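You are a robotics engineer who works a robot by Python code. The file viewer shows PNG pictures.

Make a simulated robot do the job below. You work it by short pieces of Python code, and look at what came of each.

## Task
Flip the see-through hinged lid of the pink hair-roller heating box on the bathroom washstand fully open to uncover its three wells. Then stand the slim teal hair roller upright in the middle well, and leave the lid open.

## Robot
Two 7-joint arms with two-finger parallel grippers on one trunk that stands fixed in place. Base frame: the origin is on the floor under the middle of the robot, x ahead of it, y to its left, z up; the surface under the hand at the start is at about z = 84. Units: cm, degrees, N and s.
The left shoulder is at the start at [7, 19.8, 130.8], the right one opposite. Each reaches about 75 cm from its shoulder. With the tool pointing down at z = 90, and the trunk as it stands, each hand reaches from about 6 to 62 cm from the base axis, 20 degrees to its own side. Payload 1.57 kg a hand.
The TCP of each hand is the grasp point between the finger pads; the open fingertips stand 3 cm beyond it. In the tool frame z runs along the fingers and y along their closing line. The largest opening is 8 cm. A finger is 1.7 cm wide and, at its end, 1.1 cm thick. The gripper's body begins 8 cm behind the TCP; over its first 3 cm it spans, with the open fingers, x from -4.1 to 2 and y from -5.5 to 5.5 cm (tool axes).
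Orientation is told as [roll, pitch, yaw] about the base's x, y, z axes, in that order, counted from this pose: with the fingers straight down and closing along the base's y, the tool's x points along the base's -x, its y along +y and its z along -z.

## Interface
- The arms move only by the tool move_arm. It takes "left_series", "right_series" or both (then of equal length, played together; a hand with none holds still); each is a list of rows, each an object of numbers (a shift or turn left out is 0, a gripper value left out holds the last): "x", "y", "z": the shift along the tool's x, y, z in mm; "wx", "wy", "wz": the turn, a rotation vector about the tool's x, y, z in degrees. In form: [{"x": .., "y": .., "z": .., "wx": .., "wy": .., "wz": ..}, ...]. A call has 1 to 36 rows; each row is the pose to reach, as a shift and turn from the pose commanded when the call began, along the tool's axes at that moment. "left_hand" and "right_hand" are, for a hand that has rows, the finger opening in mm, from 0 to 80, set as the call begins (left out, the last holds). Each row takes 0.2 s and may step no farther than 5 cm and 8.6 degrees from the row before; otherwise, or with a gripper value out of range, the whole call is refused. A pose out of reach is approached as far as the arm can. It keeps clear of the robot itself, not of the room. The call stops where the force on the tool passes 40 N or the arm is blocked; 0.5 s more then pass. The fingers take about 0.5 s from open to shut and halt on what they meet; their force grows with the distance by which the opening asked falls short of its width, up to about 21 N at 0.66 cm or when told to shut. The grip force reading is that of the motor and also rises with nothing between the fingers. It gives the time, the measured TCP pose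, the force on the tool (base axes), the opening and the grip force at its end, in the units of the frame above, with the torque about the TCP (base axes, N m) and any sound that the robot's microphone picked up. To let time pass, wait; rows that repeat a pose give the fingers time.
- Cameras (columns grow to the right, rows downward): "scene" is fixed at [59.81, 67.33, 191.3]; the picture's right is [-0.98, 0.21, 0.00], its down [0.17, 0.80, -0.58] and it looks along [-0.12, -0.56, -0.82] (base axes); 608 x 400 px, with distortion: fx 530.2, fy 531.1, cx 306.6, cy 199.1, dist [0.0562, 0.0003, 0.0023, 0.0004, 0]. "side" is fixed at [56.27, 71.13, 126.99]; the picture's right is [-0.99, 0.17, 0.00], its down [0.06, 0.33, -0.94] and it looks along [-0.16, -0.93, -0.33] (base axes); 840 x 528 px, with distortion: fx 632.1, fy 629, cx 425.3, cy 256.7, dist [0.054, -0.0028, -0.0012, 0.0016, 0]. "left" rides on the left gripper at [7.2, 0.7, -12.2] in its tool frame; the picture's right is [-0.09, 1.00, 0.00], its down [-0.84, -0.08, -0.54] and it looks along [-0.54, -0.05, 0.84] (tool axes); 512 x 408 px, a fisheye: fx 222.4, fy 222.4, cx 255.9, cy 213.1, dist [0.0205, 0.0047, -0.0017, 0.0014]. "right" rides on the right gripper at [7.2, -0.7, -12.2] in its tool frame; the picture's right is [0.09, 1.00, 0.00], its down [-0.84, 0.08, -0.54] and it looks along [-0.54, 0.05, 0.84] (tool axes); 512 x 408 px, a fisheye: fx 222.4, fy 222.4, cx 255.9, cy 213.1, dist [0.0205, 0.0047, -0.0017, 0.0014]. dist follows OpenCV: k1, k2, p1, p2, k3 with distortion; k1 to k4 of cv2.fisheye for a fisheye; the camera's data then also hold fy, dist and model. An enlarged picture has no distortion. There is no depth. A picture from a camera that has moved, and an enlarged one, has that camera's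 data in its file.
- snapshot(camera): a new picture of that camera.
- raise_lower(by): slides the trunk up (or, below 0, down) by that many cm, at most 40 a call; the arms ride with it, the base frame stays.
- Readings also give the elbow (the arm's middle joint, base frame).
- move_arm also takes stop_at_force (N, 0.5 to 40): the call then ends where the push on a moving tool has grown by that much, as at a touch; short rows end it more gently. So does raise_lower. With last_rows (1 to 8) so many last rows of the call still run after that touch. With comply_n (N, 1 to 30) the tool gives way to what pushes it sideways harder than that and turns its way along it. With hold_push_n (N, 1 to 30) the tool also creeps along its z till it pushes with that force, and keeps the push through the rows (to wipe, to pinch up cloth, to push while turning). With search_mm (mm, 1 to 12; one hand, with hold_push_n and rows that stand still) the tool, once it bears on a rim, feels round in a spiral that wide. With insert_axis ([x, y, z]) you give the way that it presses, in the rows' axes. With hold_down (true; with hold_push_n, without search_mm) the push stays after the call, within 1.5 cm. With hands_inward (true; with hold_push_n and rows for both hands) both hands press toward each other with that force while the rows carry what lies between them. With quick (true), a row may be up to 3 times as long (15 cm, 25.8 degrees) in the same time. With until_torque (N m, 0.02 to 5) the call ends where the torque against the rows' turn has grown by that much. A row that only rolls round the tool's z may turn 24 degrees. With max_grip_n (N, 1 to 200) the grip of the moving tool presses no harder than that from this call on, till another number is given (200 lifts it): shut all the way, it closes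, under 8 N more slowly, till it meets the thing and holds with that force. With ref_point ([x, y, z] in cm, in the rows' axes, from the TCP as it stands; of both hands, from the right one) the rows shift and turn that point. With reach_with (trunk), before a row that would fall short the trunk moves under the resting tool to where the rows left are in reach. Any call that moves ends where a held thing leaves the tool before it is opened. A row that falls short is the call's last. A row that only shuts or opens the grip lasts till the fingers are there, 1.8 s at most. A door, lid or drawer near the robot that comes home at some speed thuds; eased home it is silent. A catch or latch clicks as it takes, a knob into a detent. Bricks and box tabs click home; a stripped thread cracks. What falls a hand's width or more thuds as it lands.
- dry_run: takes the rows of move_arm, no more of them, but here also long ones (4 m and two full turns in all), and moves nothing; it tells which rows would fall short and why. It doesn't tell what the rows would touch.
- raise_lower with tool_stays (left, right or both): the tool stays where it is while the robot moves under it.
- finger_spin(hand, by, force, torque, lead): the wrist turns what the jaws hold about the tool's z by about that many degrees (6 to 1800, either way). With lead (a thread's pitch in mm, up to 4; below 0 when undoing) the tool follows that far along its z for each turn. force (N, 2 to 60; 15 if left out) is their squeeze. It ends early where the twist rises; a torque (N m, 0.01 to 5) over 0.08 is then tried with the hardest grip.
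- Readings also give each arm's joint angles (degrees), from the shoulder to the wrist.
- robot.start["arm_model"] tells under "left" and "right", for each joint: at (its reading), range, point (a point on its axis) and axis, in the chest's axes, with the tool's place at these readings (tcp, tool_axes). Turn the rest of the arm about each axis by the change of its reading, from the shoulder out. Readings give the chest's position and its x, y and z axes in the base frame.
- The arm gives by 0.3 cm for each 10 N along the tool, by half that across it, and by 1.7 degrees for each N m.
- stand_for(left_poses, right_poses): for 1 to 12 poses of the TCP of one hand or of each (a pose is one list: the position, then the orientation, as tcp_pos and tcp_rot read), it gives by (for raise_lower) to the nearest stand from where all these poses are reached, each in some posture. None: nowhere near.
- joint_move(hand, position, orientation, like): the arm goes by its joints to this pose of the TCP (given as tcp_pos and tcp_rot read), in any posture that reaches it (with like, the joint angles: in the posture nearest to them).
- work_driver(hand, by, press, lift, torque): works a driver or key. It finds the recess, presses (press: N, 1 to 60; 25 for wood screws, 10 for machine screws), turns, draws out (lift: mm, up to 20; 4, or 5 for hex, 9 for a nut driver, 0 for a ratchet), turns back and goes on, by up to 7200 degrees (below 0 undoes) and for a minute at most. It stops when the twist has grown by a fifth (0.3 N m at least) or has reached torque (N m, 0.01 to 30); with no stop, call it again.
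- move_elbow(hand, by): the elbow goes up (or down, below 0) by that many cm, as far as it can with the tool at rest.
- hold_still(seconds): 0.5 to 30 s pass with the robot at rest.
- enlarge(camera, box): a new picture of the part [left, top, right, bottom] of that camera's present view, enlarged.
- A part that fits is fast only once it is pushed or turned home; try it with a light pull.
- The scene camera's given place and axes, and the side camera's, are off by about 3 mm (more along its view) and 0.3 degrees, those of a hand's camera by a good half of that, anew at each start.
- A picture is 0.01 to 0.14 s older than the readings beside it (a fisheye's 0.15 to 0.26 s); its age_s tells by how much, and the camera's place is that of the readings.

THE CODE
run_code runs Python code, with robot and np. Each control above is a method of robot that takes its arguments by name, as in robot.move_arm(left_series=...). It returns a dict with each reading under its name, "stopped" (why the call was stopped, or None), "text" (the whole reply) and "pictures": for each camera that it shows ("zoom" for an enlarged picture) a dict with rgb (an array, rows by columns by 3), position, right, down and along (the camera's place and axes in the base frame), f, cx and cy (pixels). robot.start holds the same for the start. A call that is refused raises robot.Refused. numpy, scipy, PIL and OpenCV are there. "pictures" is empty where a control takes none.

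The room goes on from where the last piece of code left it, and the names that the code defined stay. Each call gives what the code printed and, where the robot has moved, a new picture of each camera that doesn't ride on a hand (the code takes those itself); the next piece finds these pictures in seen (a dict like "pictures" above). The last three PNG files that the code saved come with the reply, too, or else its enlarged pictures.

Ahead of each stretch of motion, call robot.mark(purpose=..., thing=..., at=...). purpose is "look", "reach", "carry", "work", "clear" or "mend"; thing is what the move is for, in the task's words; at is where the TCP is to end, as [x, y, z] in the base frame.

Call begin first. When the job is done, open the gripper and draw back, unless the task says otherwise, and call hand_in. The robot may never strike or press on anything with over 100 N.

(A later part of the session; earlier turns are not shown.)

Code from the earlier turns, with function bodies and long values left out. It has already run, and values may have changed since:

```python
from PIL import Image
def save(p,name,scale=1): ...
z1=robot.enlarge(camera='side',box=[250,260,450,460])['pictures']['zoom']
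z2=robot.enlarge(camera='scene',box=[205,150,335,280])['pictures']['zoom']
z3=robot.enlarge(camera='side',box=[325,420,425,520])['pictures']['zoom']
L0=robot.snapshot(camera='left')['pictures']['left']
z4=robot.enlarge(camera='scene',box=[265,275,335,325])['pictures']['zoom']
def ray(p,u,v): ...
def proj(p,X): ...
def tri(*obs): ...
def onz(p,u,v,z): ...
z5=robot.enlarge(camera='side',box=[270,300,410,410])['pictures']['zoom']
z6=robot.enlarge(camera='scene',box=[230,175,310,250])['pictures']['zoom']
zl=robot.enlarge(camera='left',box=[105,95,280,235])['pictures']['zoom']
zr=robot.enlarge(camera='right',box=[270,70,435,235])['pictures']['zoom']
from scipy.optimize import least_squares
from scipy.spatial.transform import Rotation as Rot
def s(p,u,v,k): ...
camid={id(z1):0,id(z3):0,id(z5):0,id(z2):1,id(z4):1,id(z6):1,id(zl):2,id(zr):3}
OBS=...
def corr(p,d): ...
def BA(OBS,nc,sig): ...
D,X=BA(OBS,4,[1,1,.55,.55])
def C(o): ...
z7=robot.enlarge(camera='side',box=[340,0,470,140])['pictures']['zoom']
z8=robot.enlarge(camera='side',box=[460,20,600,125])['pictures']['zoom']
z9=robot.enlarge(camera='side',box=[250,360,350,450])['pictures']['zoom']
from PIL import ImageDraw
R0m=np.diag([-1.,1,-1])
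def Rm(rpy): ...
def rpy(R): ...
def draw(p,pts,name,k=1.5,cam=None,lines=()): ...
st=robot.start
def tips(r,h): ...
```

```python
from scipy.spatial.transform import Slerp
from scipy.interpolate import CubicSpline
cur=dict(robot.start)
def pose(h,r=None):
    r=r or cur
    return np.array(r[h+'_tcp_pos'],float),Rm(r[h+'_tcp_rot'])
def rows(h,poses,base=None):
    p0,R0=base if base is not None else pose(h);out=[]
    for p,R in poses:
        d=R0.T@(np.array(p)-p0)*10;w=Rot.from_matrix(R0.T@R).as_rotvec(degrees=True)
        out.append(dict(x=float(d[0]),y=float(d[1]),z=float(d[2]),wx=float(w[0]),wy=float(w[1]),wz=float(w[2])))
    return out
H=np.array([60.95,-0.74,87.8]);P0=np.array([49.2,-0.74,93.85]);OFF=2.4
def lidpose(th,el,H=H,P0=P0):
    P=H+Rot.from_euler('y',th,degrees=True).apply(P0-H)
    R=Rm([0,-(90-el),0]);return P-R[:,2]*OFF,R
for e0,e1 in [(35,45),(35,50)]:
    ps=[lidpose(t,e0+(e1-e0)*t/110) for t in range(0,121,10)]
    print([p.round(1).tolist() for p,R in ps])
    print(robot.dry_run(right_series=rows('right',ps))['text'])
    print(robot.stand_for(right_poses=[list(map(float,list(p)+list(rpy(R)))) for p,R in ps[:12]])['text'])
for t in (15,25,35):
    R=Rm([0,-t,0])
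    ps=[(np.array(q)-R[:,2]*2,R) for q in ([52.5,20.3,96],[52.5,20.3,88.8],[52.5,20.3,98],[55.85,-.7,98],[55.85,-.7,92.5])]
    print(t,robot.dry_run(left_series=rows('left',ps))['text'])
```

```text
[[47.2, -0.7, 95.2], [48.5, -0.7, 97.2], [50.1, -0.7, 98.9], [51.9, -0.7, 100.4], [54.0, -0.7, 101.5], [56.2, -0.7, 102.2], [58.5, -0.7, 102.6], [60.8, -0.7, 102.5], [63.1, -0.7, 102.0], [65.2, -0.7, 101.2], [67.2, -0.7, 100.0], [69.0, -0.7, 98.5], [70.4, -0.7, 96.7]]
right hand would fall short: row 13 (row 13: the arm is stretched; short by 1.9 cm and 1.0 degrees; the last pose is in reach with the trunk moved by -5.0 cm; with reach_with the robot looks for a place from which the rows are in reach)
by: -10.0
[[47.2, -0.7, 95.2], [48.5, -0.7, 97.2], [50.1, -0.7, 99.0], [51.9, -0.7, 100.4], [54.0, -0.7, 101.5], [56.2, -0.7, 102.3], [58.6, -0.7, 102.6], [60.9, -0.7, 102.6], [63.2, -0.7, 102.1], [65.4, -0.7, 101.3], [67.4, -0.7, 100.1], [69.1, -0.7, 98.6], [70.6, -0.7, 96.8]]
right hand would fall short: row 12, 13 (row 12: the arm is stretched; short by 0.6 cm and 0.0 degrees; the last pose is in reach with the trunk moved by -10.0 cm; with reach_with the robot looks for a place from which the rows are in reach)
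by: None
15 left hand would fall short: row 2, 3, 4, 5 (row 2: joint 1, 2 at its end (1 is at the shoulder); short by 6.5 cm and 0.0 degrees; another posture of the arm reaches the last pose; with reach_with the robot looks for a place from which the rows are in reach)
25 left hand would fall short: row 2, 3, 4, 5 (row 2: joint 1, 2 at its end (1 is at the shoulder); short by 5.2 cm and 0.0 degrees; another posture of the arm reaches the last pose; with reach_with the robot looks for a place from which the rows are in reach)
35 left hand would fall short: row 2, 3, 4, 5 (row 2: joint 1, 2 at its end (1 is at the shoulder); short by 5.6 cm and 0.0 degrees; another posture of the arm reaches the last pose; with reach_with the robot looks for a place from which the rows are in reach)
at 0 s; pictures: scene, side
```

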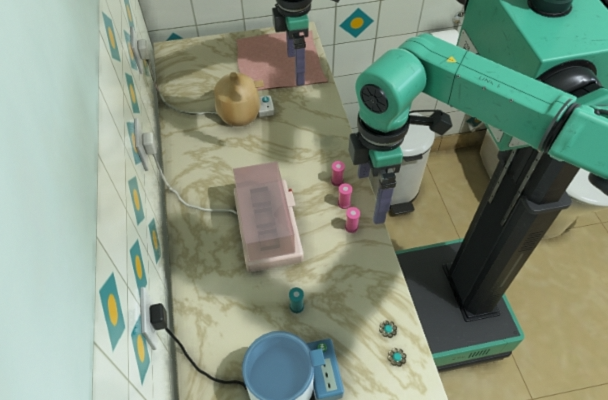

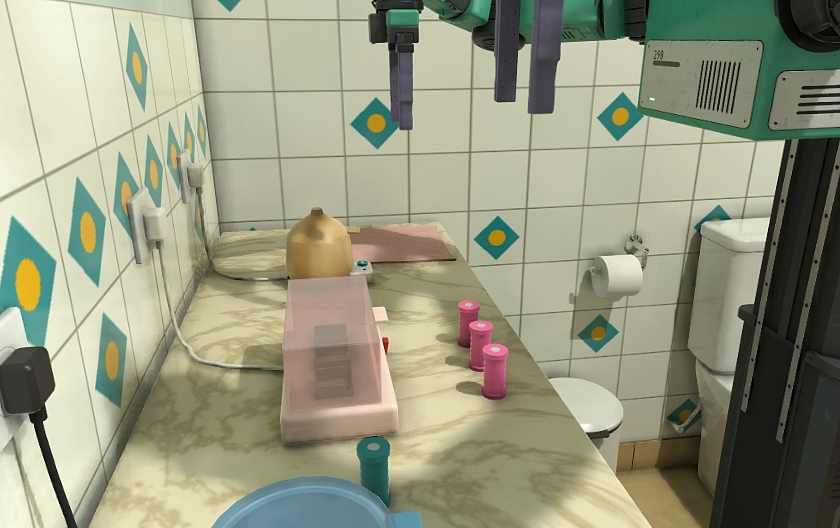

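```python
for dz in (10,14,18):
    up=np.array([0,0,dz])
    ps=[lidpose(t,35+9*t/110) for t in range(0,121,10)]
    print(dz,robot.dry_run(right_series=rows('right',[(p+up,R) for p,R in ps]))['text'])
    for t,yaw in ((15,0),(25,0),(35,0),(25,-15)):
        R=Rm([0,-t,yaw])
        ps=[(np.array(q)-R[:,2]*2+up,R) for q in ([52.5,20.3,96],[52.5,20.3,88.8],[52.5,20.3,98],[55.85,-.7,98],[55.85,-.7,92.5])]
        print('   ',t,yaw,robot.dry_run(left_series=rows('left',ps))['text'])
```

```text
10 every row is in reach
    15 0 left hand would fall short: row 4, 5 (row 4: joint 1, 2 at its end (1 is at the shoulder); short by 11.8 cm and 0.0 degrees; another posture of the arm reaches the last pose; with reach_with the robot looks for a place from which the rows are in reach)
    25 0 left hand would fall short: row 4, 5 (row 4: joint 1, 2 at its end (1 is at the shoulder); short by 9.5 cm and 0.0 degrees; another posture of the arm reaches the last pose; with reach_with the robot looks for a place from which the rows are in reach)
    35 0 left hand would fall short: row 4, 5 (row 4: joint 1, 2 at its end (1 is at the shoulder); short by 8.4 cm and 0.0 degrees; another posture of the arm reaches the last pose; with reach_with the robot looks for a place from which the rows are in reach)
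    25 -15 left hand would fall short: row 4, 5 (row 4: joint 1, 2 at its end (1 is at the shoulder); short by 7.5 cm and 0.0 degrees; another posture of the arm reaches the last pose; with reach_with the robot looks for a place from which the rows are in reach)
14 every row is in reach
    15 0 left hand would fall short: row 4, 5 (row 4: joint 1, 2 at its end (1 is at the shoulder); short by 10.8 cm and 0.0 degrees; another posture of the arm reaches the last pose; with reach_with the robot looks for a place from which the rows are in reach)
    25 0 left hand would fall short: row 4, 5 (row 4: joint 1, 2 at its end (1 is at the shoulder); short by 8.3 cm and 0.0 degrees; another posture of the arm reaches the last pose; with reach_with the robot looks for a place from which the rows are in reach)
    35 0 left hand would fall short: row 4, 5 (row 4: joint 1, 2 at its end (1 is at the shoulder); short by 6.9 cm and 0.0 degrees; another posture of the arm reaches the last pose; with reach_with the robot looks for a place from which the rows are in reach)
    25 -15 left hand would fall short: row 4, 5 (row 4: joint 1, 2 at its end (1 is at the shoulder); short by 6.2 cm and 0.0 degrees; another posture of the arm reaches the last pose; with reach_with the robot looks for a place from which the rows are in reach)
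18 every row is in reach
    15 0 left hand would fall short: row 4, 5 (row 4: joint 1, 2 at its end (1 is at the shoulder); short by 10.4 cm and 0.0 degrees; another posture of the arm reaches the last pose; with reach_with the robot looks for a place from which the rows are in reach)
    25 0 left hand would fall short: row 4, 5 (row 4: joint 1, 2 at its end (1 is at the shoulder); short by 7.7 cm and 0.0 degrees; another posture of the arm reaches the last pose; with reach_with the robot looks for a place from which the rows are in reach)
    35 0 left hand would fall short: row 4, 5 (row 4: joint 1, 2 at its end (1 is at the shoulder); short by 6.0 cm and 0.0 degrees; another posture of the arm reaches the last pose; with reach_with the robot looks for a place from which the rows are in reach)
    25 -15 left hand would fall short: row 4, 5 (row 4: joint 1, 2 at its end (1 is at the shoulder); short by 5.5 cm and 0.0 degrees; another posture of the arm reaches the last pose; with reach_with the robot looks for a place from which the rows are in reach)
at 0 s; pictures: scene, side
```

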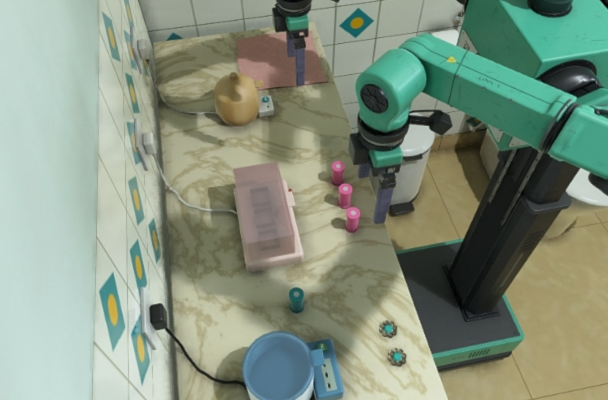

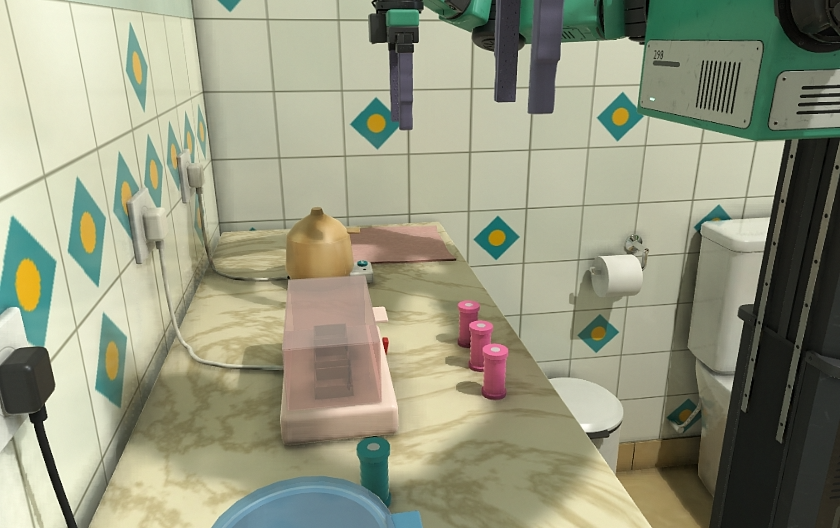

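```python
for e1 in (40,43):
    ps=[lidpose(t,35+(e1-35)*t/110) for t in list(range(0,101,20))+[105,110,115,120]]
    print(e1,robot.dry_run(right_series=rows('right',ps))['text'])
lid=[lidpose(t,35+7*t/110) for t in list(range(0,101,20))+[105]]
for t,yaw in ((25,30),(35,30),(35,15),(40,20),(35,40)):
    R=Rm([0,-t,yaw]);R2=Rm([0,-t,10])
    ps=lid+[(lid[-1][0]+[-4,0,5],lid[-1][1])]+[(np.array(q)-R[:,2]*2,R) for q in ([52.5,20.3,96],[52.5,20.3,88.3],[52.5,20.3,97])]+[(np.array(q)-R2[:,2]*2,R2) for q in([55.85,-.7,97],[55.85,-.7,92])]
    print(t,yaw,robot.dry_run(right_series=rows('right',ps))['text'])
print('blue base',onz(L0,297,143,84),onz(L0,342,143,84),onz(L0,293,180,84))
sc=seen['scene']
print('blue top centre',tri((sc,278,366),(L0,325,200)))
print(robot.snapshot(camera='side')['text'])
```

```text
40 right hand would fall short: row 10 (row 10: joint 4 at its end (1 is at the shoulder); short by 1.1 cm and 0.0 degrees; another posture of the arm reaches the last pose; with reach_with the robot looks for a place from which the rows are in reach)
43 right hand would fall short: row 9, 10 (row 9: joint 4 at its end (1 is at the shoulder); short by 0.5 cm and 0.0 degrees; the last pose is in reach with the trunk moved by -5.0 cm; with reach_with the robot looks for a place from which the rows are in reach)
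25 30 right hand would fall short: row 9, 10, 11 (row 9: the arm would meet the robot's body; short by 0.5 cm and 1.0 degrees; another posture of the arm reaches the last pose; with reach_with the robot looks for a place from which the rows are in reach)
35 30 right hand would fall short: row 10 (row 10: the arm would meet the robot's body; short by 1.5 cm and 0.0 degrees; another posture of the arm reaches the last pose; with reach_with the robot looks for a place from which the rows are in reach)
35 15 right hand would fall short: row 10, 11 (row 10: the arm would meet the robot's body; short by 7.8 cm and 0.0 degrees; another posture of the arm reaches the last pose; with reach_with the robot looks for a place from which the rows are in reach)
40 20 right hand would fall short: row 10 (row 10: the arm would meet the robot's body; short by 3.2 cm and 0.0 degrees; another posture of the arm reaches the last pose; with reach_with the robot looks for a place from which the rows are in reach)
35 40 every row is in reach
blue base [47.15 29.96 84.  ] [47.52 41.59 84.  ] [57.06 28.77 84.  ]
blue top centre (array([58.48, 35.18, 92.84]), [0.12, 0.12])
taken
at 0 s; pictures: scene, side
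```

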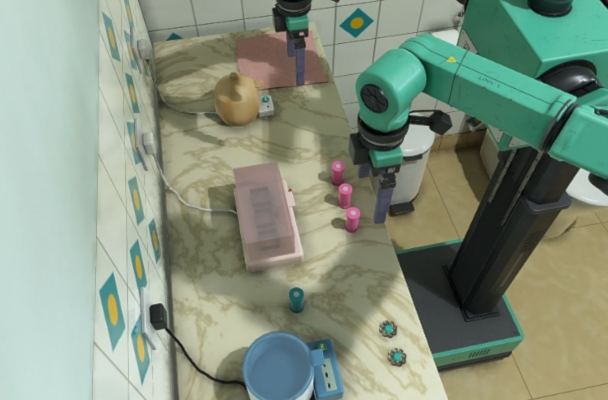

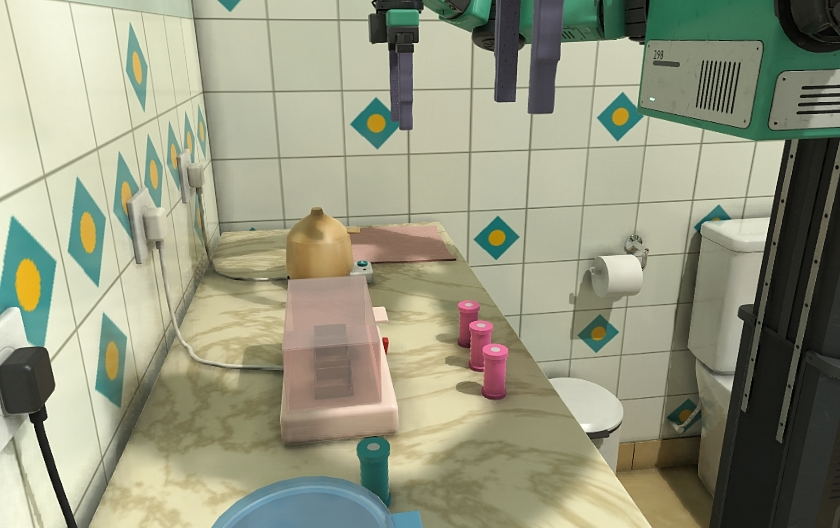

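```python
from math import comb
def ease(n): 
    t=np.arange(1,n+1)/n;return t*t*(3-2*t)
def bez(ctrl,Ra,Rb,n,rend=1.0):
    ctrl=np.array(ctrl,float);m=len(ctrl)-1;T=np.linspace(0,1,400)
    Pp=sum(comb(m,i)*((1-T)**(m-i)*T**i)[:,None]*ctrl[i] for i in range(m+1))
    S=np.r_[0,np.cumsum(np.linalg.norm(np.diff(Pp,axis=0),axis=1))];S/=S[-1]
    sl=Slerp([0,1],Rot.from_matrix([Ra,Rb]))
    return [(np.array([np.interp(e,S,Pp[:,k]) for k in range(3)]),sl(min(1,e/rend)).as_matrix()) for e in ease(n)]
def go(h,poses,**kw):
    global cur
    r=robot.move_arm(**{h+'_series':rows(h,poses)},**kw);cur=r;print(r['text']);return r
P0=np.array([49.33,-0.74,93.85]);OFF=2.35
pg,Rg=lidpose(0,40,H,P0)
pre=pg-Rg[:,2]*3
p,R=pose('right')
path=bez([p,pre-Rg[:,2]*7,pre],R,Rg,13)
print(robot.dry_run(right_series=rows('right',path))['text'])
robot.mark(purpose='reach',thing='see-through hinged lid of the pink hair-roller heating box',at=[float(v) for v in pg])
r=go('right',path,right_hand=56)
h1=robot.enlarge(camera='right',box=[166,110,346,260])['pictures']['zoom']
s1=robot.enlarge(camera='side',box=[345,255,455,345])['pictures']['zoom']
c1=robot.enlarge(camera='scene',box=[270,170,335,220])['pictures']['zoom']
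tab=np.array([[50.68,-2.68,94.05],[48.86,-2.68,94.05],[48.86,1.2,94.05],[50.68,1.2,94.05]])
draw(h1,tips(cur,'right'),'a.png',2,None,[tab]);draw(s1,tips(cur,'right'),'b.png',1.5,0,[tab]);draw(c1,tips(cur,'right'),'c.png',2,1,[tab])
```

```text
every row is in reach
time: 3.7
left_tcp_pos: [39.83, 20.72, 124.51]
left_tcp_rot: [0.0, 0.2, 0.0]
left_force: [0.0, 0.4, 0.9]
left_wrist_torque: [-0.04, -0.01, 0.01]
left_gripper_width: 8.02
left_gripper_force: 0.0
left_joint angles: [-25.2, 127.3, 49.0, 119.9, 127.4, -87.4, 52.7]
left_elbow: [15.8, 38.51, 145.18]
right_tcp_pos: [44.94, -0.73, 97.49]
right_tcp_rot: [-0.1, -50.2, -0.1]
right_force: [0.7, -0.3, -0.1]
right_wrist_torque: [0.03, -0.01, -0.01]
right_gripper_width: 5.6
right_gripper_force: 0.1
right_joint angles: [71.5, 23.7, -102.6, 108.9, -164.1, 81.9, -80.3]
right_elbow: [29.53, -27.48, 122.65]
right joints allow a turn about the tool's z of: [250.0, -140.0]
trunk travel left (down, up): [-88.2, 5.8]
chest position: [0.36, 0.01, 130.81]
chest axes: [[1.0, 0.0, -0.0024], [0.0, 1.0, -0.0007], [0.0024, 0.0007, 1.0]]
at 4 s; pictures: scene, side, a.png, b.png, c.png
```

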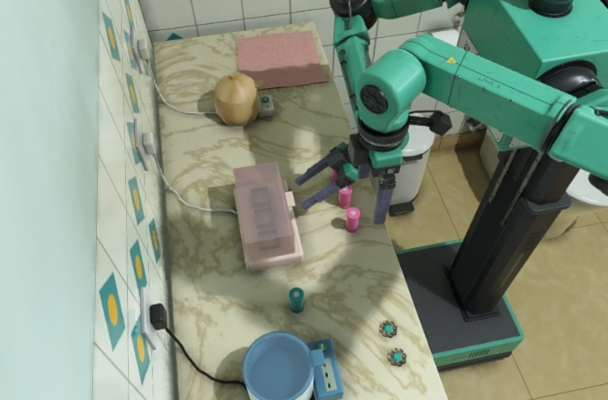

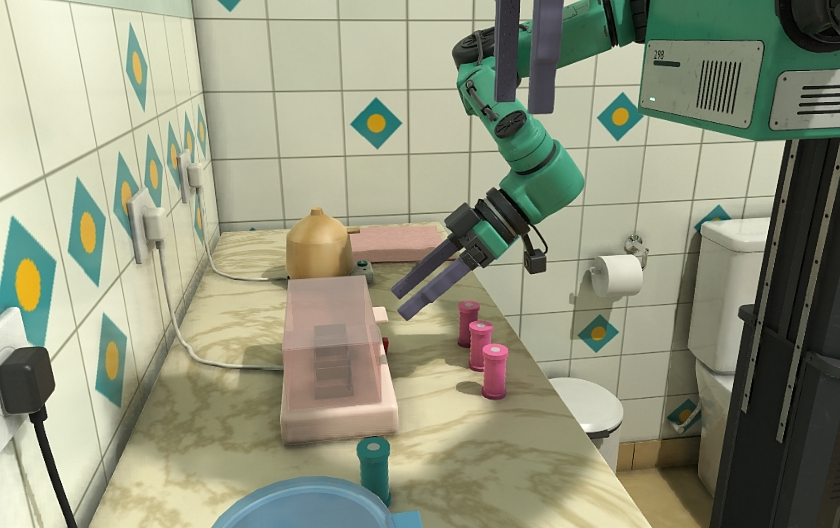

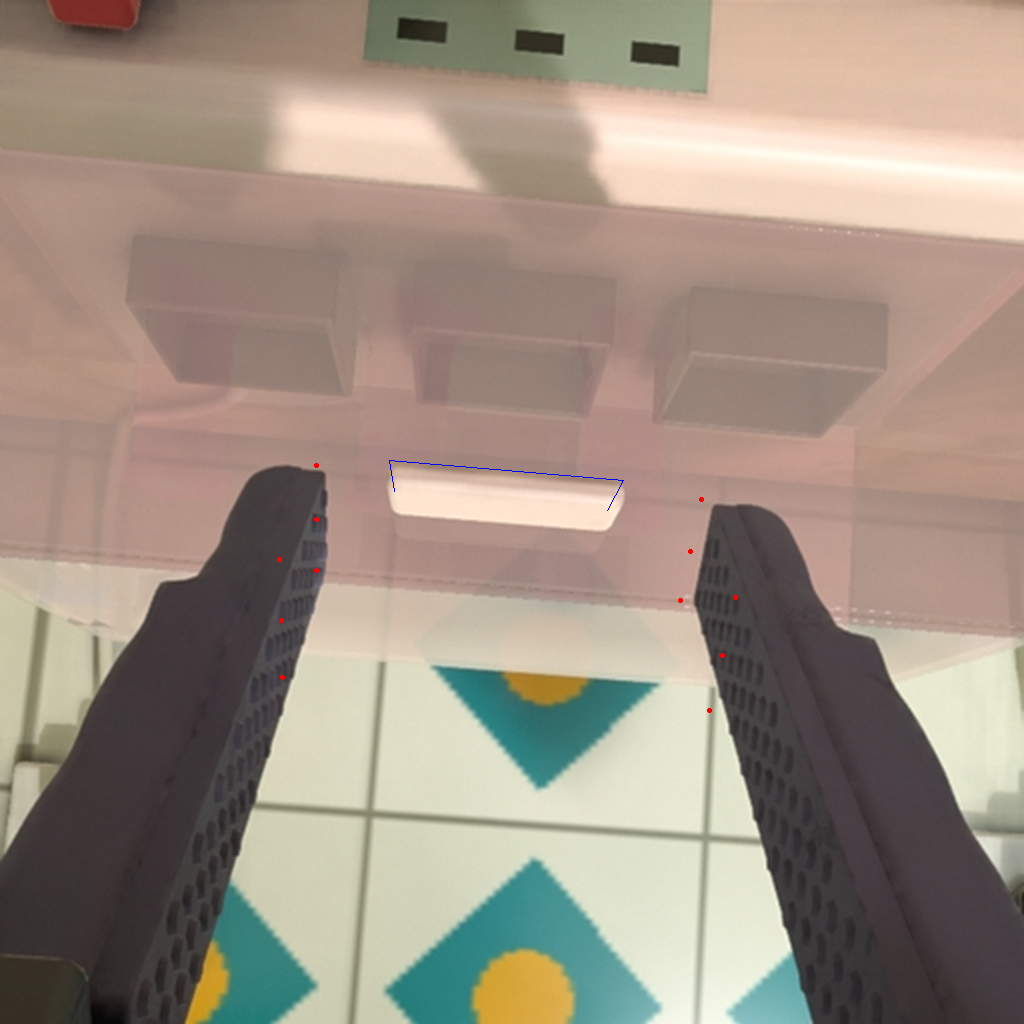

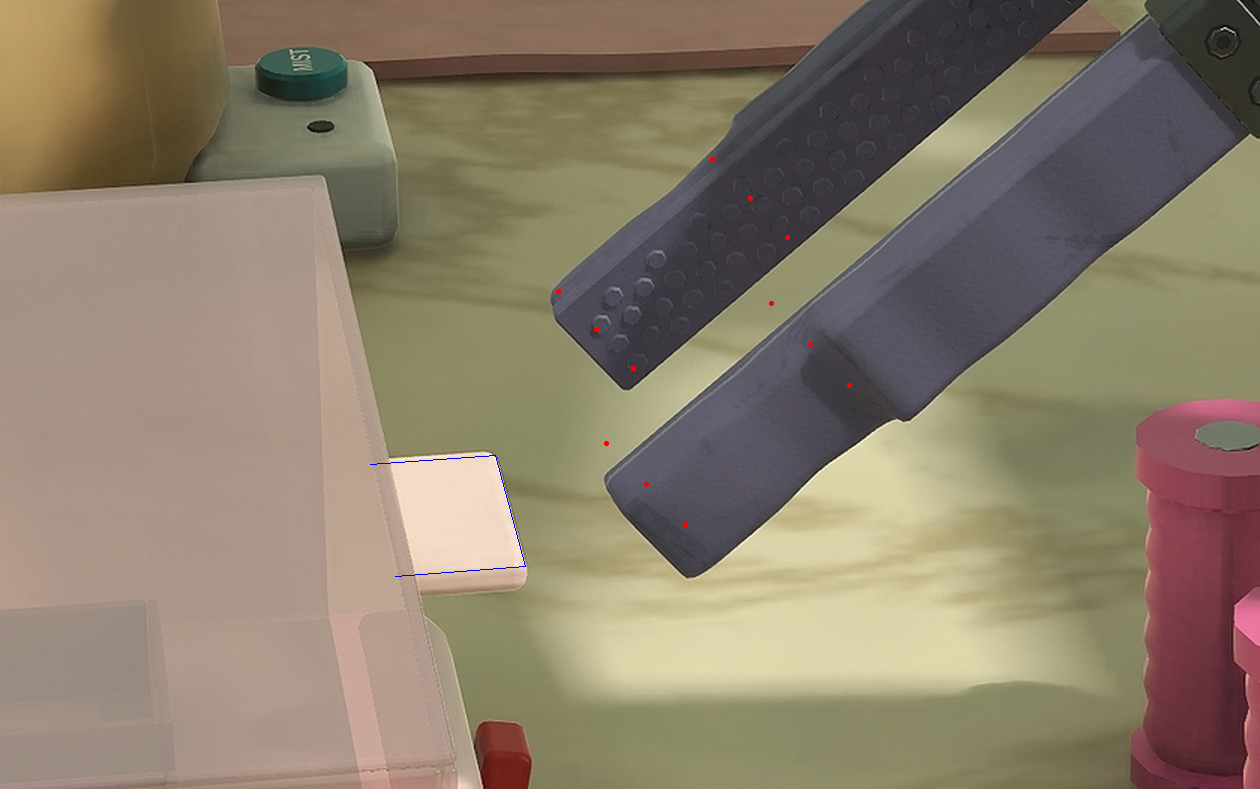

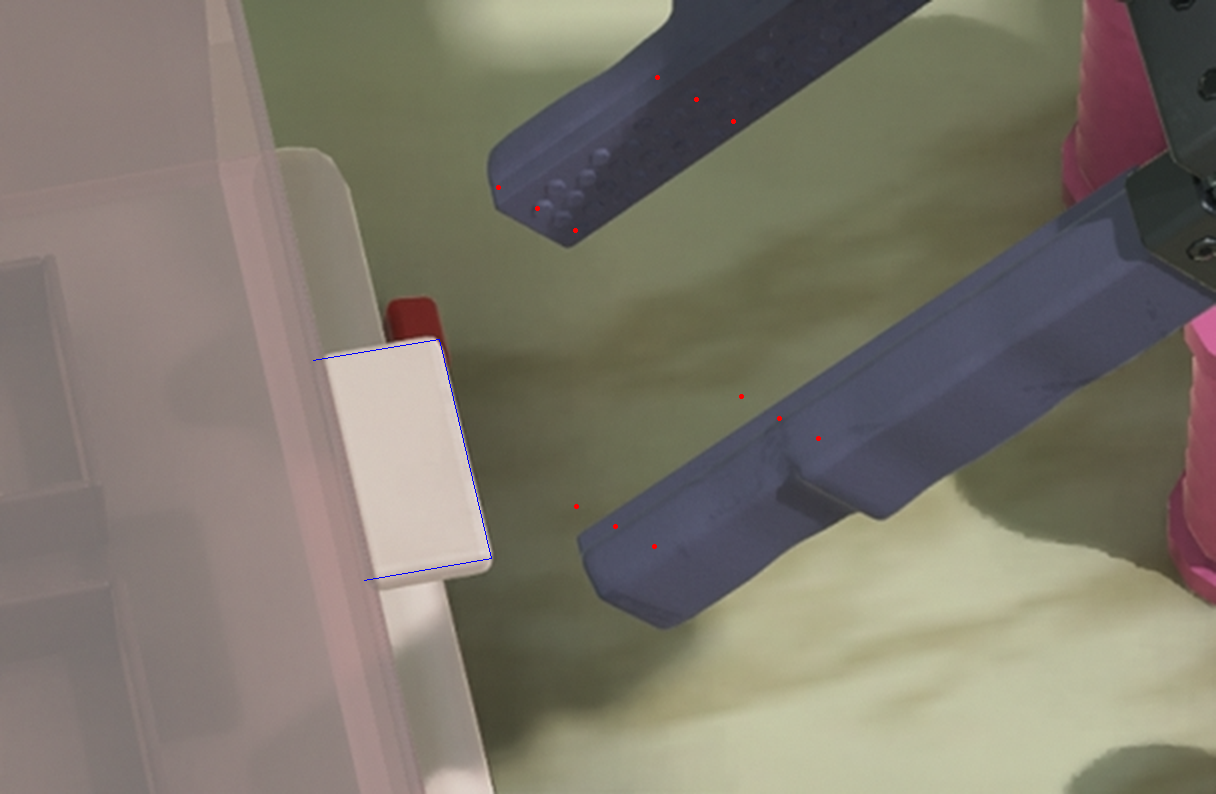

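```python
camid[id(s1)]=0;camid[id(c1)]=1;camid[id(h1)]=3
p,R=pose('right')
a=tri(C(s(s1,627,391,1.5)),C(s(c1,568,249,2)),s(h1,325,472,2));b=tri(C(s(s1,553,315,1.5)),C(s(c1,494,208,2)),s(h1,324,572,2))
c=tri(C(s(s1,602,479,1.5)),C(s(c1,576,540,2)),s(h1,695,603,2))
for q,t in((a,[.85,-2.8,3]),(b,[-.85,-2.8,3]),(c,[-.85,2.8,3])): print(q,(q[0]-(p+R@t)).round(2),(R.T@(q[0]-p)).round(2))
print('tab',tri(s(h1,390,461,2),C(s(s1,493,452,1.5)),C(s(c1,439,337,2))),tri(s(h1,623,481,2),C(s(s1,526,585,1.5)),C(s(c1,491,570,2))))
print('tab root',tri(s(h1,609,531,2),C(s(s1,419,575,1.5)),C(s(c1,376,577,2))))
ps=[(pg,Rg)]+[lidpose(t,40,H,P0) for t in list(range(10,101,10))+[105,110,115,120]]
print(robot.dry_run(right_series=rows('right',ps))['text'])
print(pre)
```

```text
(array([46.85, -3.35, 94.8 ]), [0.14, 0.03, 0.17]) [ 0.16  0.19 -0.12] [ 0.84 -2.61  3.2 ]
(array([47.9 , -3.37, 96.06]), [0.13, 0.04, 0.16]) [ 0.12  0.17 -0.17] [-0.8  -2.63  3.2 ]
(array([47.93,  2.43, 96.03]), [0.15, 0.06, 0.2]) [ 0.13  0.37 -0.19] [-0.79  3.17  3.22]
tab (array([48.87, -2.69, 94.09]), [0.03, 0.03, 0.01]) (array([48.9 ,  1.27, 93.92]), [0.13, 0.11, 0.03])
tab root (array([50.47,  1.32, 94.3 ]), [0.2, 0.21, 0.06])
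right hand would fall short: row 14, 15 (row 14: the arm is stretched; short by 0.4 cm and 0.0 degrees; the last pose is in reach with the trunk moved by -5.0 cm; with reach_with the robot looks for a place from which the rows are in reach)
[45.23166223 -0.74       97.28891371]
at 4 s; pictures: scene, side
```

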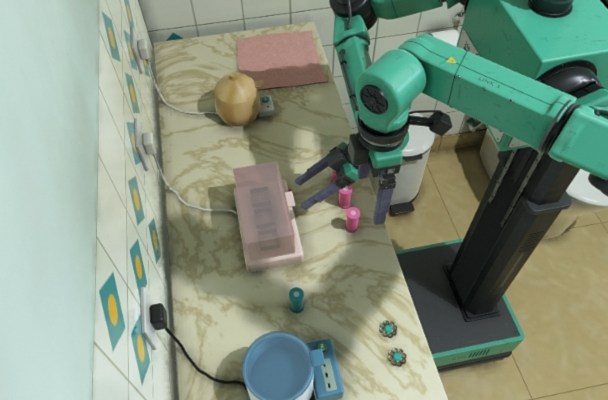

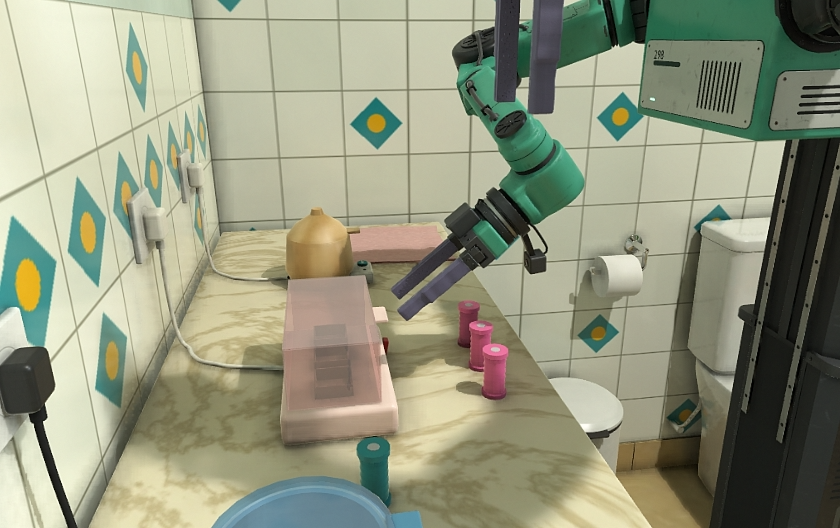

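```python
cmd={'right':(np.array([45.02,-0.55,97.42]),Rg)}
def go(h,poses,**kw):
    global cur
    r=robot.move_arm(**{h+'_series':rows(h,poses,cmd[h])},**kw);cur=r
    print({k:v for k,v in r.items() if k.startswith(h) or k in('stopped','time','chest position') or 'sound' in k})
    print([l for l in r['text'].split('\n') if not l.startswith(('left_','right_','chest','trunk','time'))])
    cmd[h]=poses[-1] if not r['stopped'] else pose(h,r)
    return r
r=go('right',bez([cmd['right'][0],pg],Rg,Rg,4),right_hand=50)
r=go('right',[(pg,Rg)],right_hand=0,max_grip_n=6)
s2=robot.enlarge(camera='side',box=[345,255,455,345])['pictures']['zoom']
c2=robot.enlarge(camera='scene',box=[270,170,335,220])['pictures']['zoom']
h2=robot.enlarge(camera='right',box=[196,140,316,240])['pictures']['zoom']
save(h2,'a.png',1.5);draw(s2,[],'b.png',1.5,0,[tab]);draw(c2,[],'c.png',2,1,[tab]);print(pg)
```

```text
{'stopped': None, 'time': 4.8, 'right_tcp_pos': [47.69, -1.0, 95.41], 'right_tcp_rot': [-0.2, -50.2, 0.0], 'right_force': [0.4, -0.5, -0.4], 'right_wrist_torque': [0.02, -0.01, -0.02], 'right_gripper_width': 5.01, 'right_gripper_force': 0.1, 'right_joint angles': [71.3, 22.0, -104.2, 100.9, -164.2, 75.4, -80.4], 'right_elbow': [29.79, -26.73, 122.67], "right joints allow a turn about the tool's z of": [250.0, -130.0], 'chest position': [0.36, 0.14, 130.93]}
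["right joints allow a turn about the tool's z of: [250.0, -130.0]"]
{'stopped': None, 'time': 6.0, 'right_tcp_pos': [47.64, -0.96, 95.41], 'right_tcp_rot': [-0.2, -49.9, 0.1], 'right_force': [0.4, 2.7, 0.1], 'right_mean force': [-0.19, 0.65, -0.03], 'right_wrist_torque': [0.1, -0.01, 0.08], 'right_gripper_width': 4.0, 'right_gripper_force': 6.4, 'right_joint angles': [71.4, 22.1, -104.2, 101.0, -164.0, 75.2, -80.6], 'right_elbow': [29.99, -27.02, 122.49], "right joints allow a turn about the tool's z of": [250.0, -130.0], 'chest position': [0.32, 0.18, 130.93]}
["right joints allow a turn about the tool's z of: [250.0, -130.0]"]
[47.52979556 -0.74       95.36055088]
at 6 s; pictures: scene, side, a.png, b.png, c.png
```

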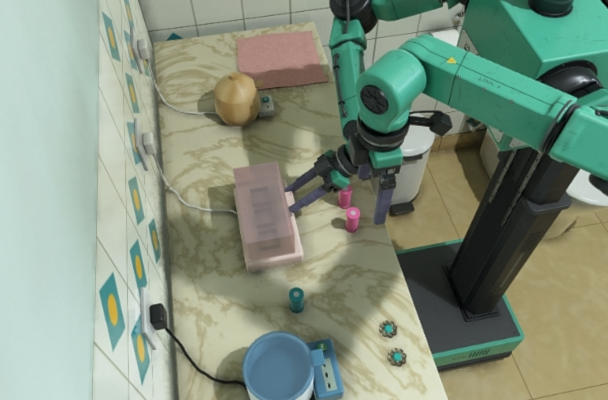

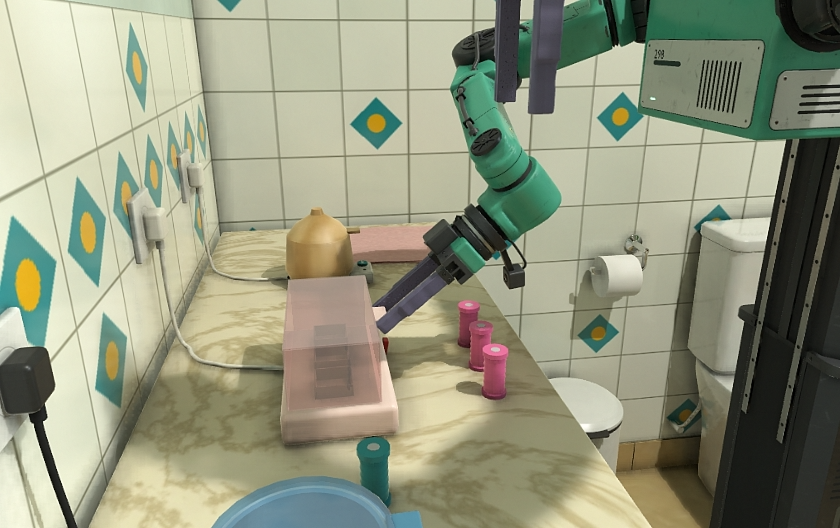

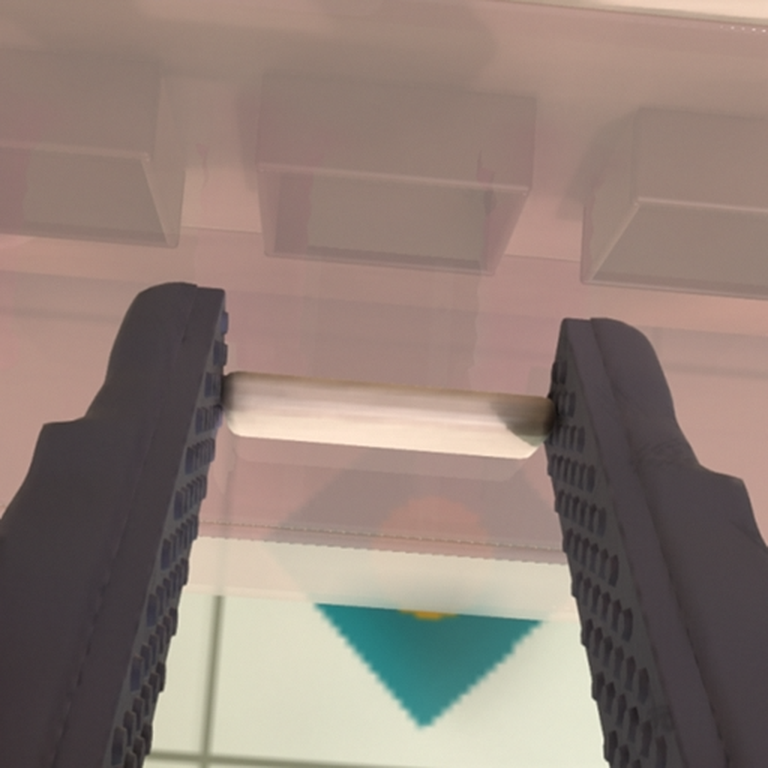

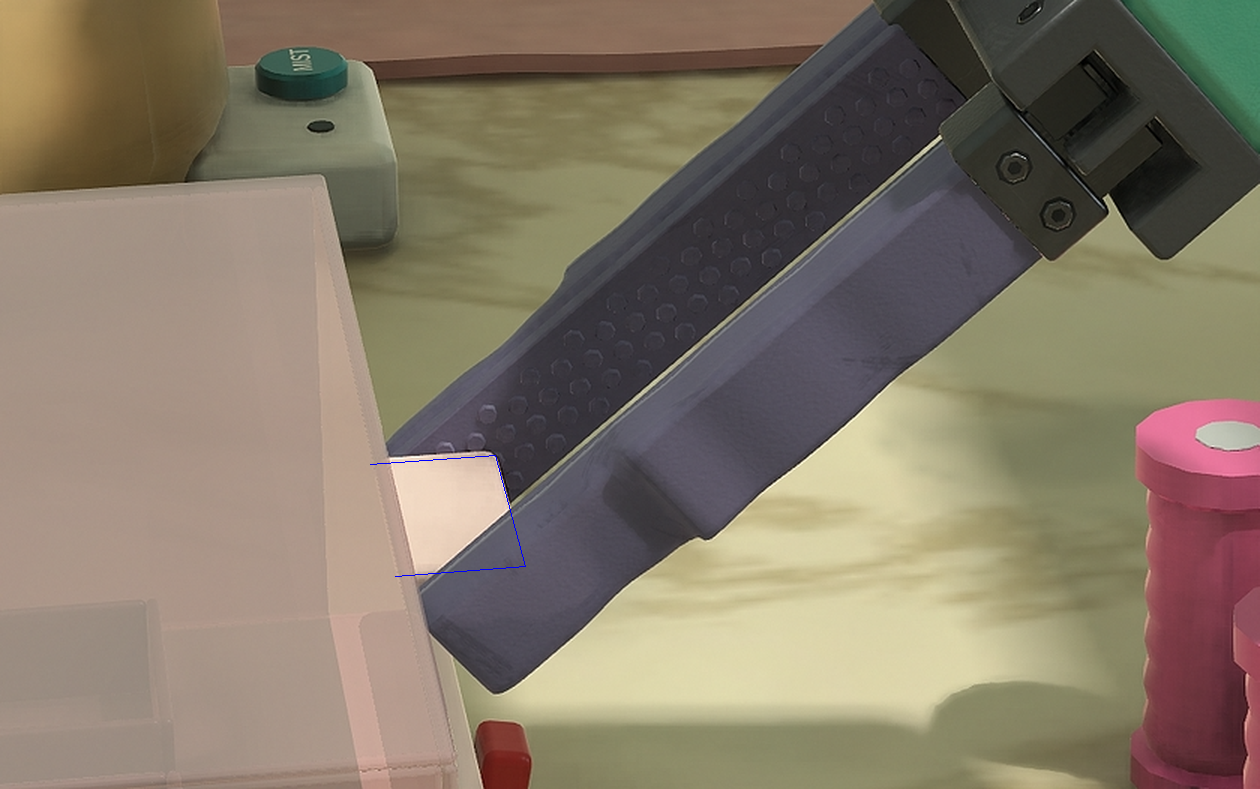

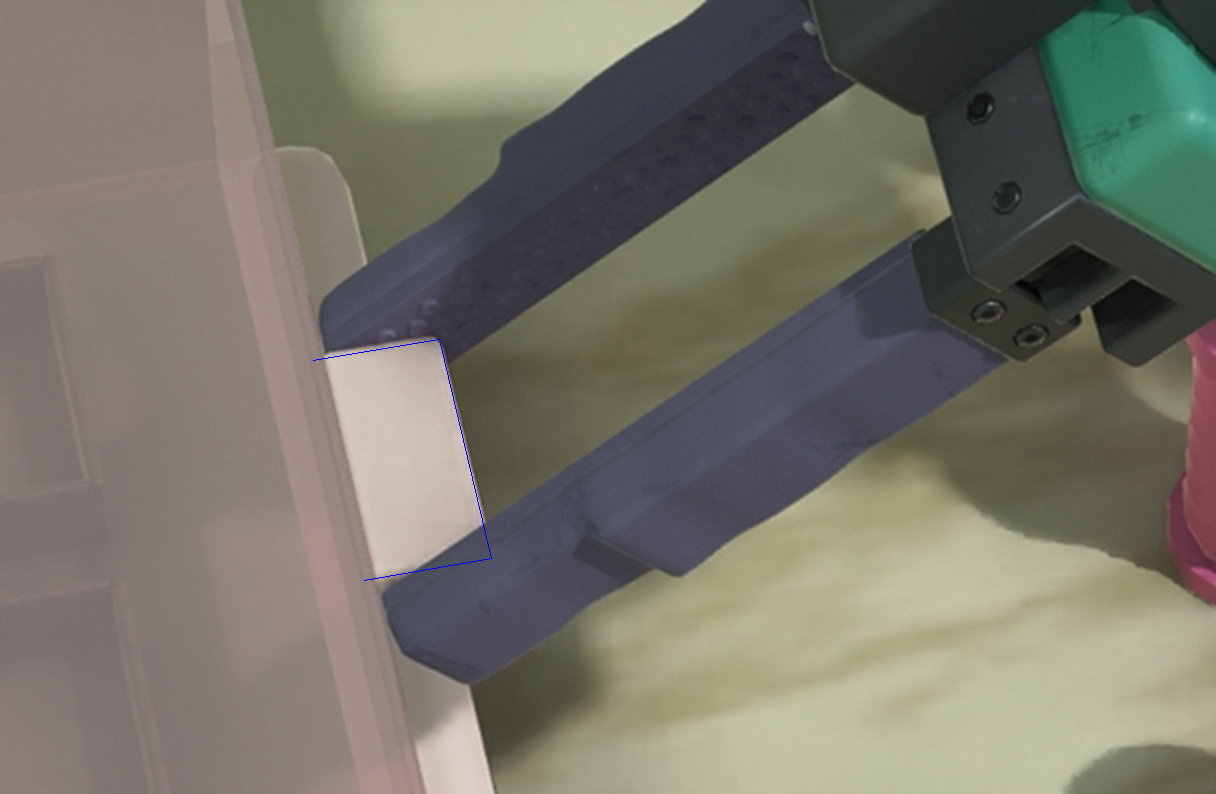

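```python
H=np.array([60.95,-0.70,87.8]);P0=np.array([49.33,-0.70,93.85])
robot.mark(purpose='work',thing='see-through hinged lid of the pink hair-roller heating box',at=[float(v) for v in lidpose(105,40,H,P0)[0]])
r=go('right',[lidpose(t,40,H,P0) for t in np.linspace(0,42,11)[1:]],stop_at_force=10)
s3=robot.enlarge(camera='side',box=[230,230,450,450])['pictures']['zoom']
c3=robot.enlarge(camera='scene',box=[195,140,335,280])['pictures']['zoom']
h3=robot.enlarge(camera='right',box=[196,140,316,240])['pictures']['zoom']
def lidlines(th,H=H):
    Rr=Rot.from_euler('y',th,degrees=True);out=[]
    for y in(-10.9,9.5):
        out.append(H+Rr.apply(np.array([[61,y,87.85],[50.68,y,87.85],[50.68,y,95.42],[61,y,95.42],[61,y,87.85]])-H))
    out.append(H+Rr.apply(tab-H));return out
well=np.array([[53.68,-2.87,89.25],[58,-2.87,89.25],[58,1.45,89.25],[53.68,1.45,89.25],[53.68,-2.87,89.25]])
save(h3,'a.png',1.5);draw(s3,[],'b.png',1.5,0,lidlines(42)+[well]);draw(c3,[],'c.png',2,1,lidlines(42)+[well])
```

```text
{'stopped': None, 'time': 10.3, 'right_tcp_pos': [54.6, -1.05, 101.66], 'right_tcp_rot': [-0.3, -49.9, 0.3], 'right_force': [-2.6, 0.6, 2.4], 'right_wrist_torque': [0.03, 0.04, 0.15], 'right_gripper_width': 4.0, 'right_gripper_force': 6.5, 'right_joint angles': [82.2, 21.5, -101.6, 92.0, -150.3, 67.5, -90.3], 'right_elbow': [30.99, -26.42, 126.91], "right joints allow a turn about the tool's z of": [280.0, -110.0], 'chest position': [0.25, 0.09, 130.83]}
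["right joints allow a turn about the tool's z of: [280.0, -110.0]"]
at 10 s; pictures: scene, side, a.png, b.png, c.png
```

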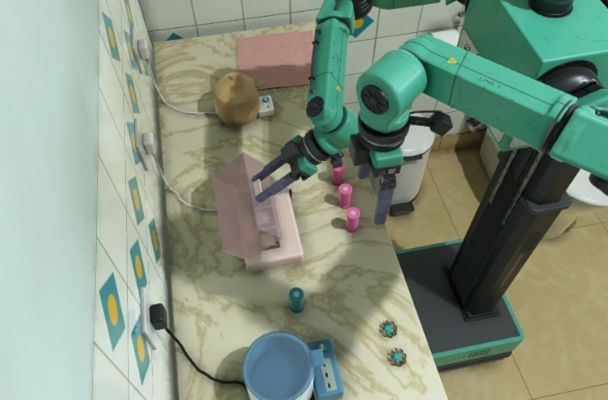

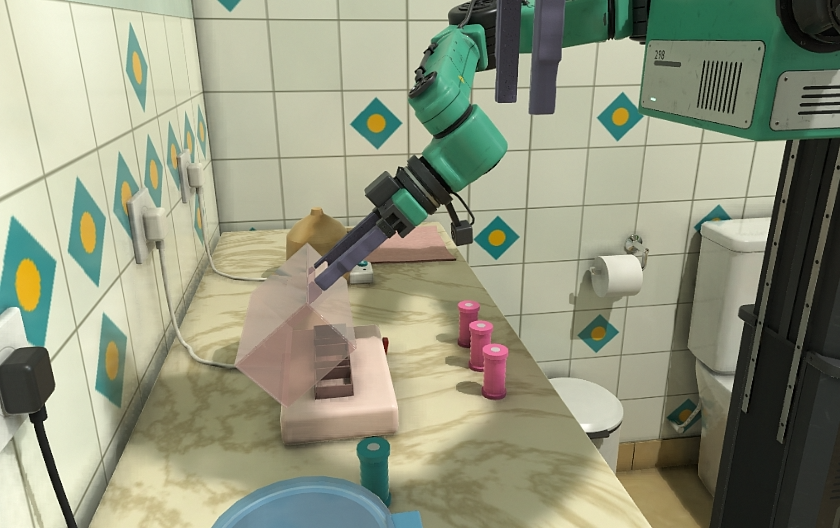

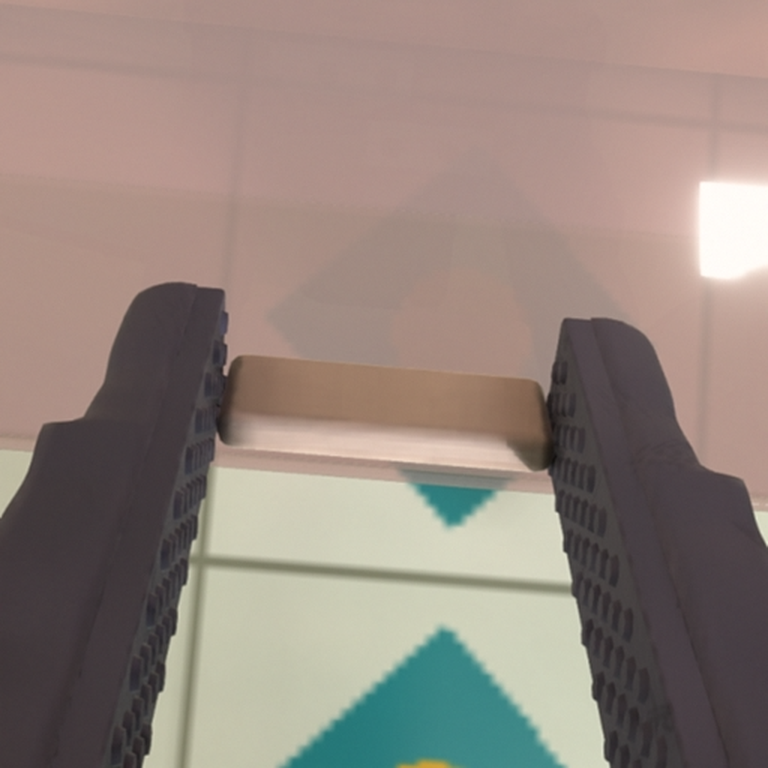

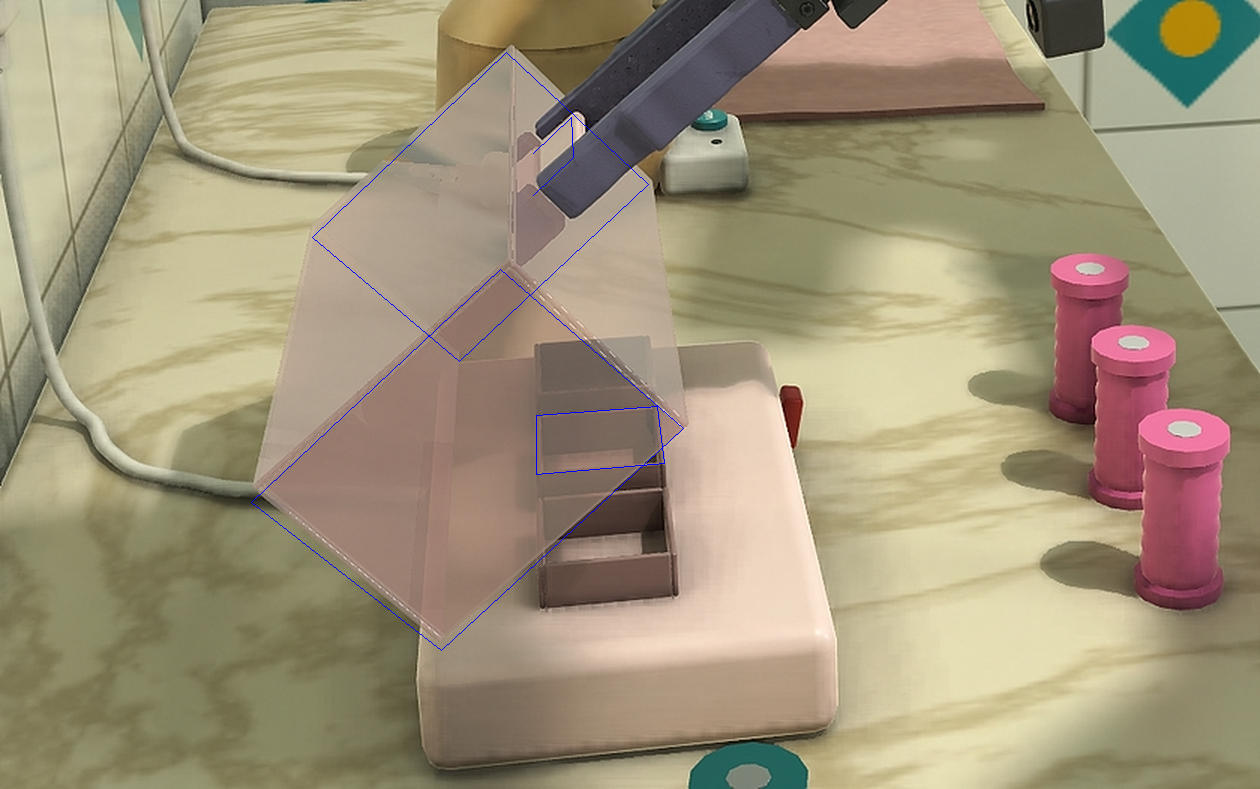

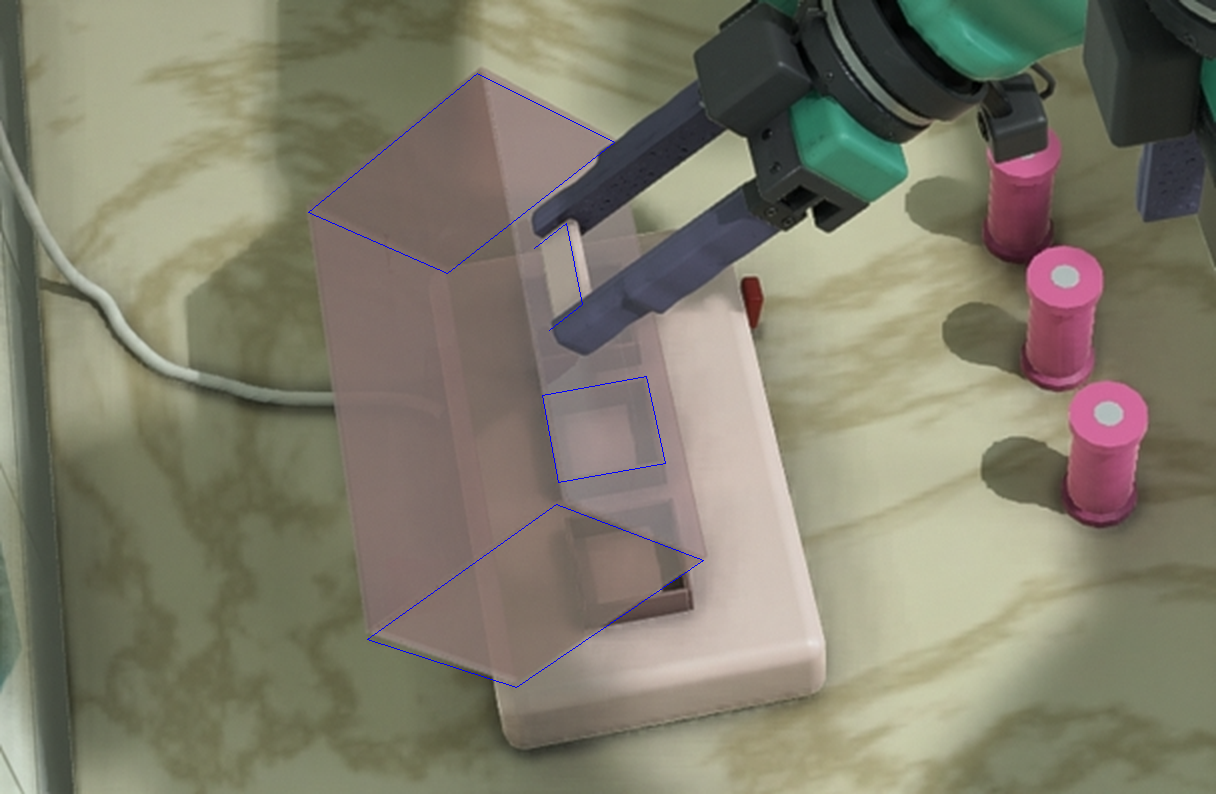

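```python
H=np.array([61.0,-0.68,87.9]);P0=np.array([49.33,-0.68,93.85])
r=go('right',[lidpose(42+48*e,40,H,P0) for e in ease(10)])
s3=robot.enlarge(camera='side',box=[160,250,400,460])['pictures']['zoom']
c3=robot.enlarge(camera='scene',box=[175,150,325,290])['pictures']['zoom']
h3=robot.enlarge(camera='right',box=[196,140,316,240])['pictures']['zoom']
save(h3,'a.png',1.5);draw(s3,[],'b.png',1.5,0,lidlines(90,H)+[well]);draw(c3,[],'c.png',2,1,lidlines(90,H)+[well])
```

```text
{'stopped': None, 'time': 12.8, 'right_tcp_pos': [65.31, -0.88, 101.59], 'right_tcp_rot': [-0.1, -50.4, 0.0], 'right_force': [3.2, 0.2, 6.7], 'right_wrist_torque': [0.05, -0.07, 0.11], 'right_gripper_width': 4.01, 'right_gripper_force': 6.4, 'right_joint angles': [79.6, 9.9, -97.4, 56.4, -142.3, 49.2, -108.5], 'right_elbow': [31.54, -21.36, 125.76], "right joints allow a turn about the tool's z of": [300.0, -70.0], 'chest position': [0.29, 0.07, 130.83]}
["right joints allow a turn about the tool's z of: [300.0, -70.0]"]
at 13 s; pictures: scene, side, a.png, b.png, c.png
```

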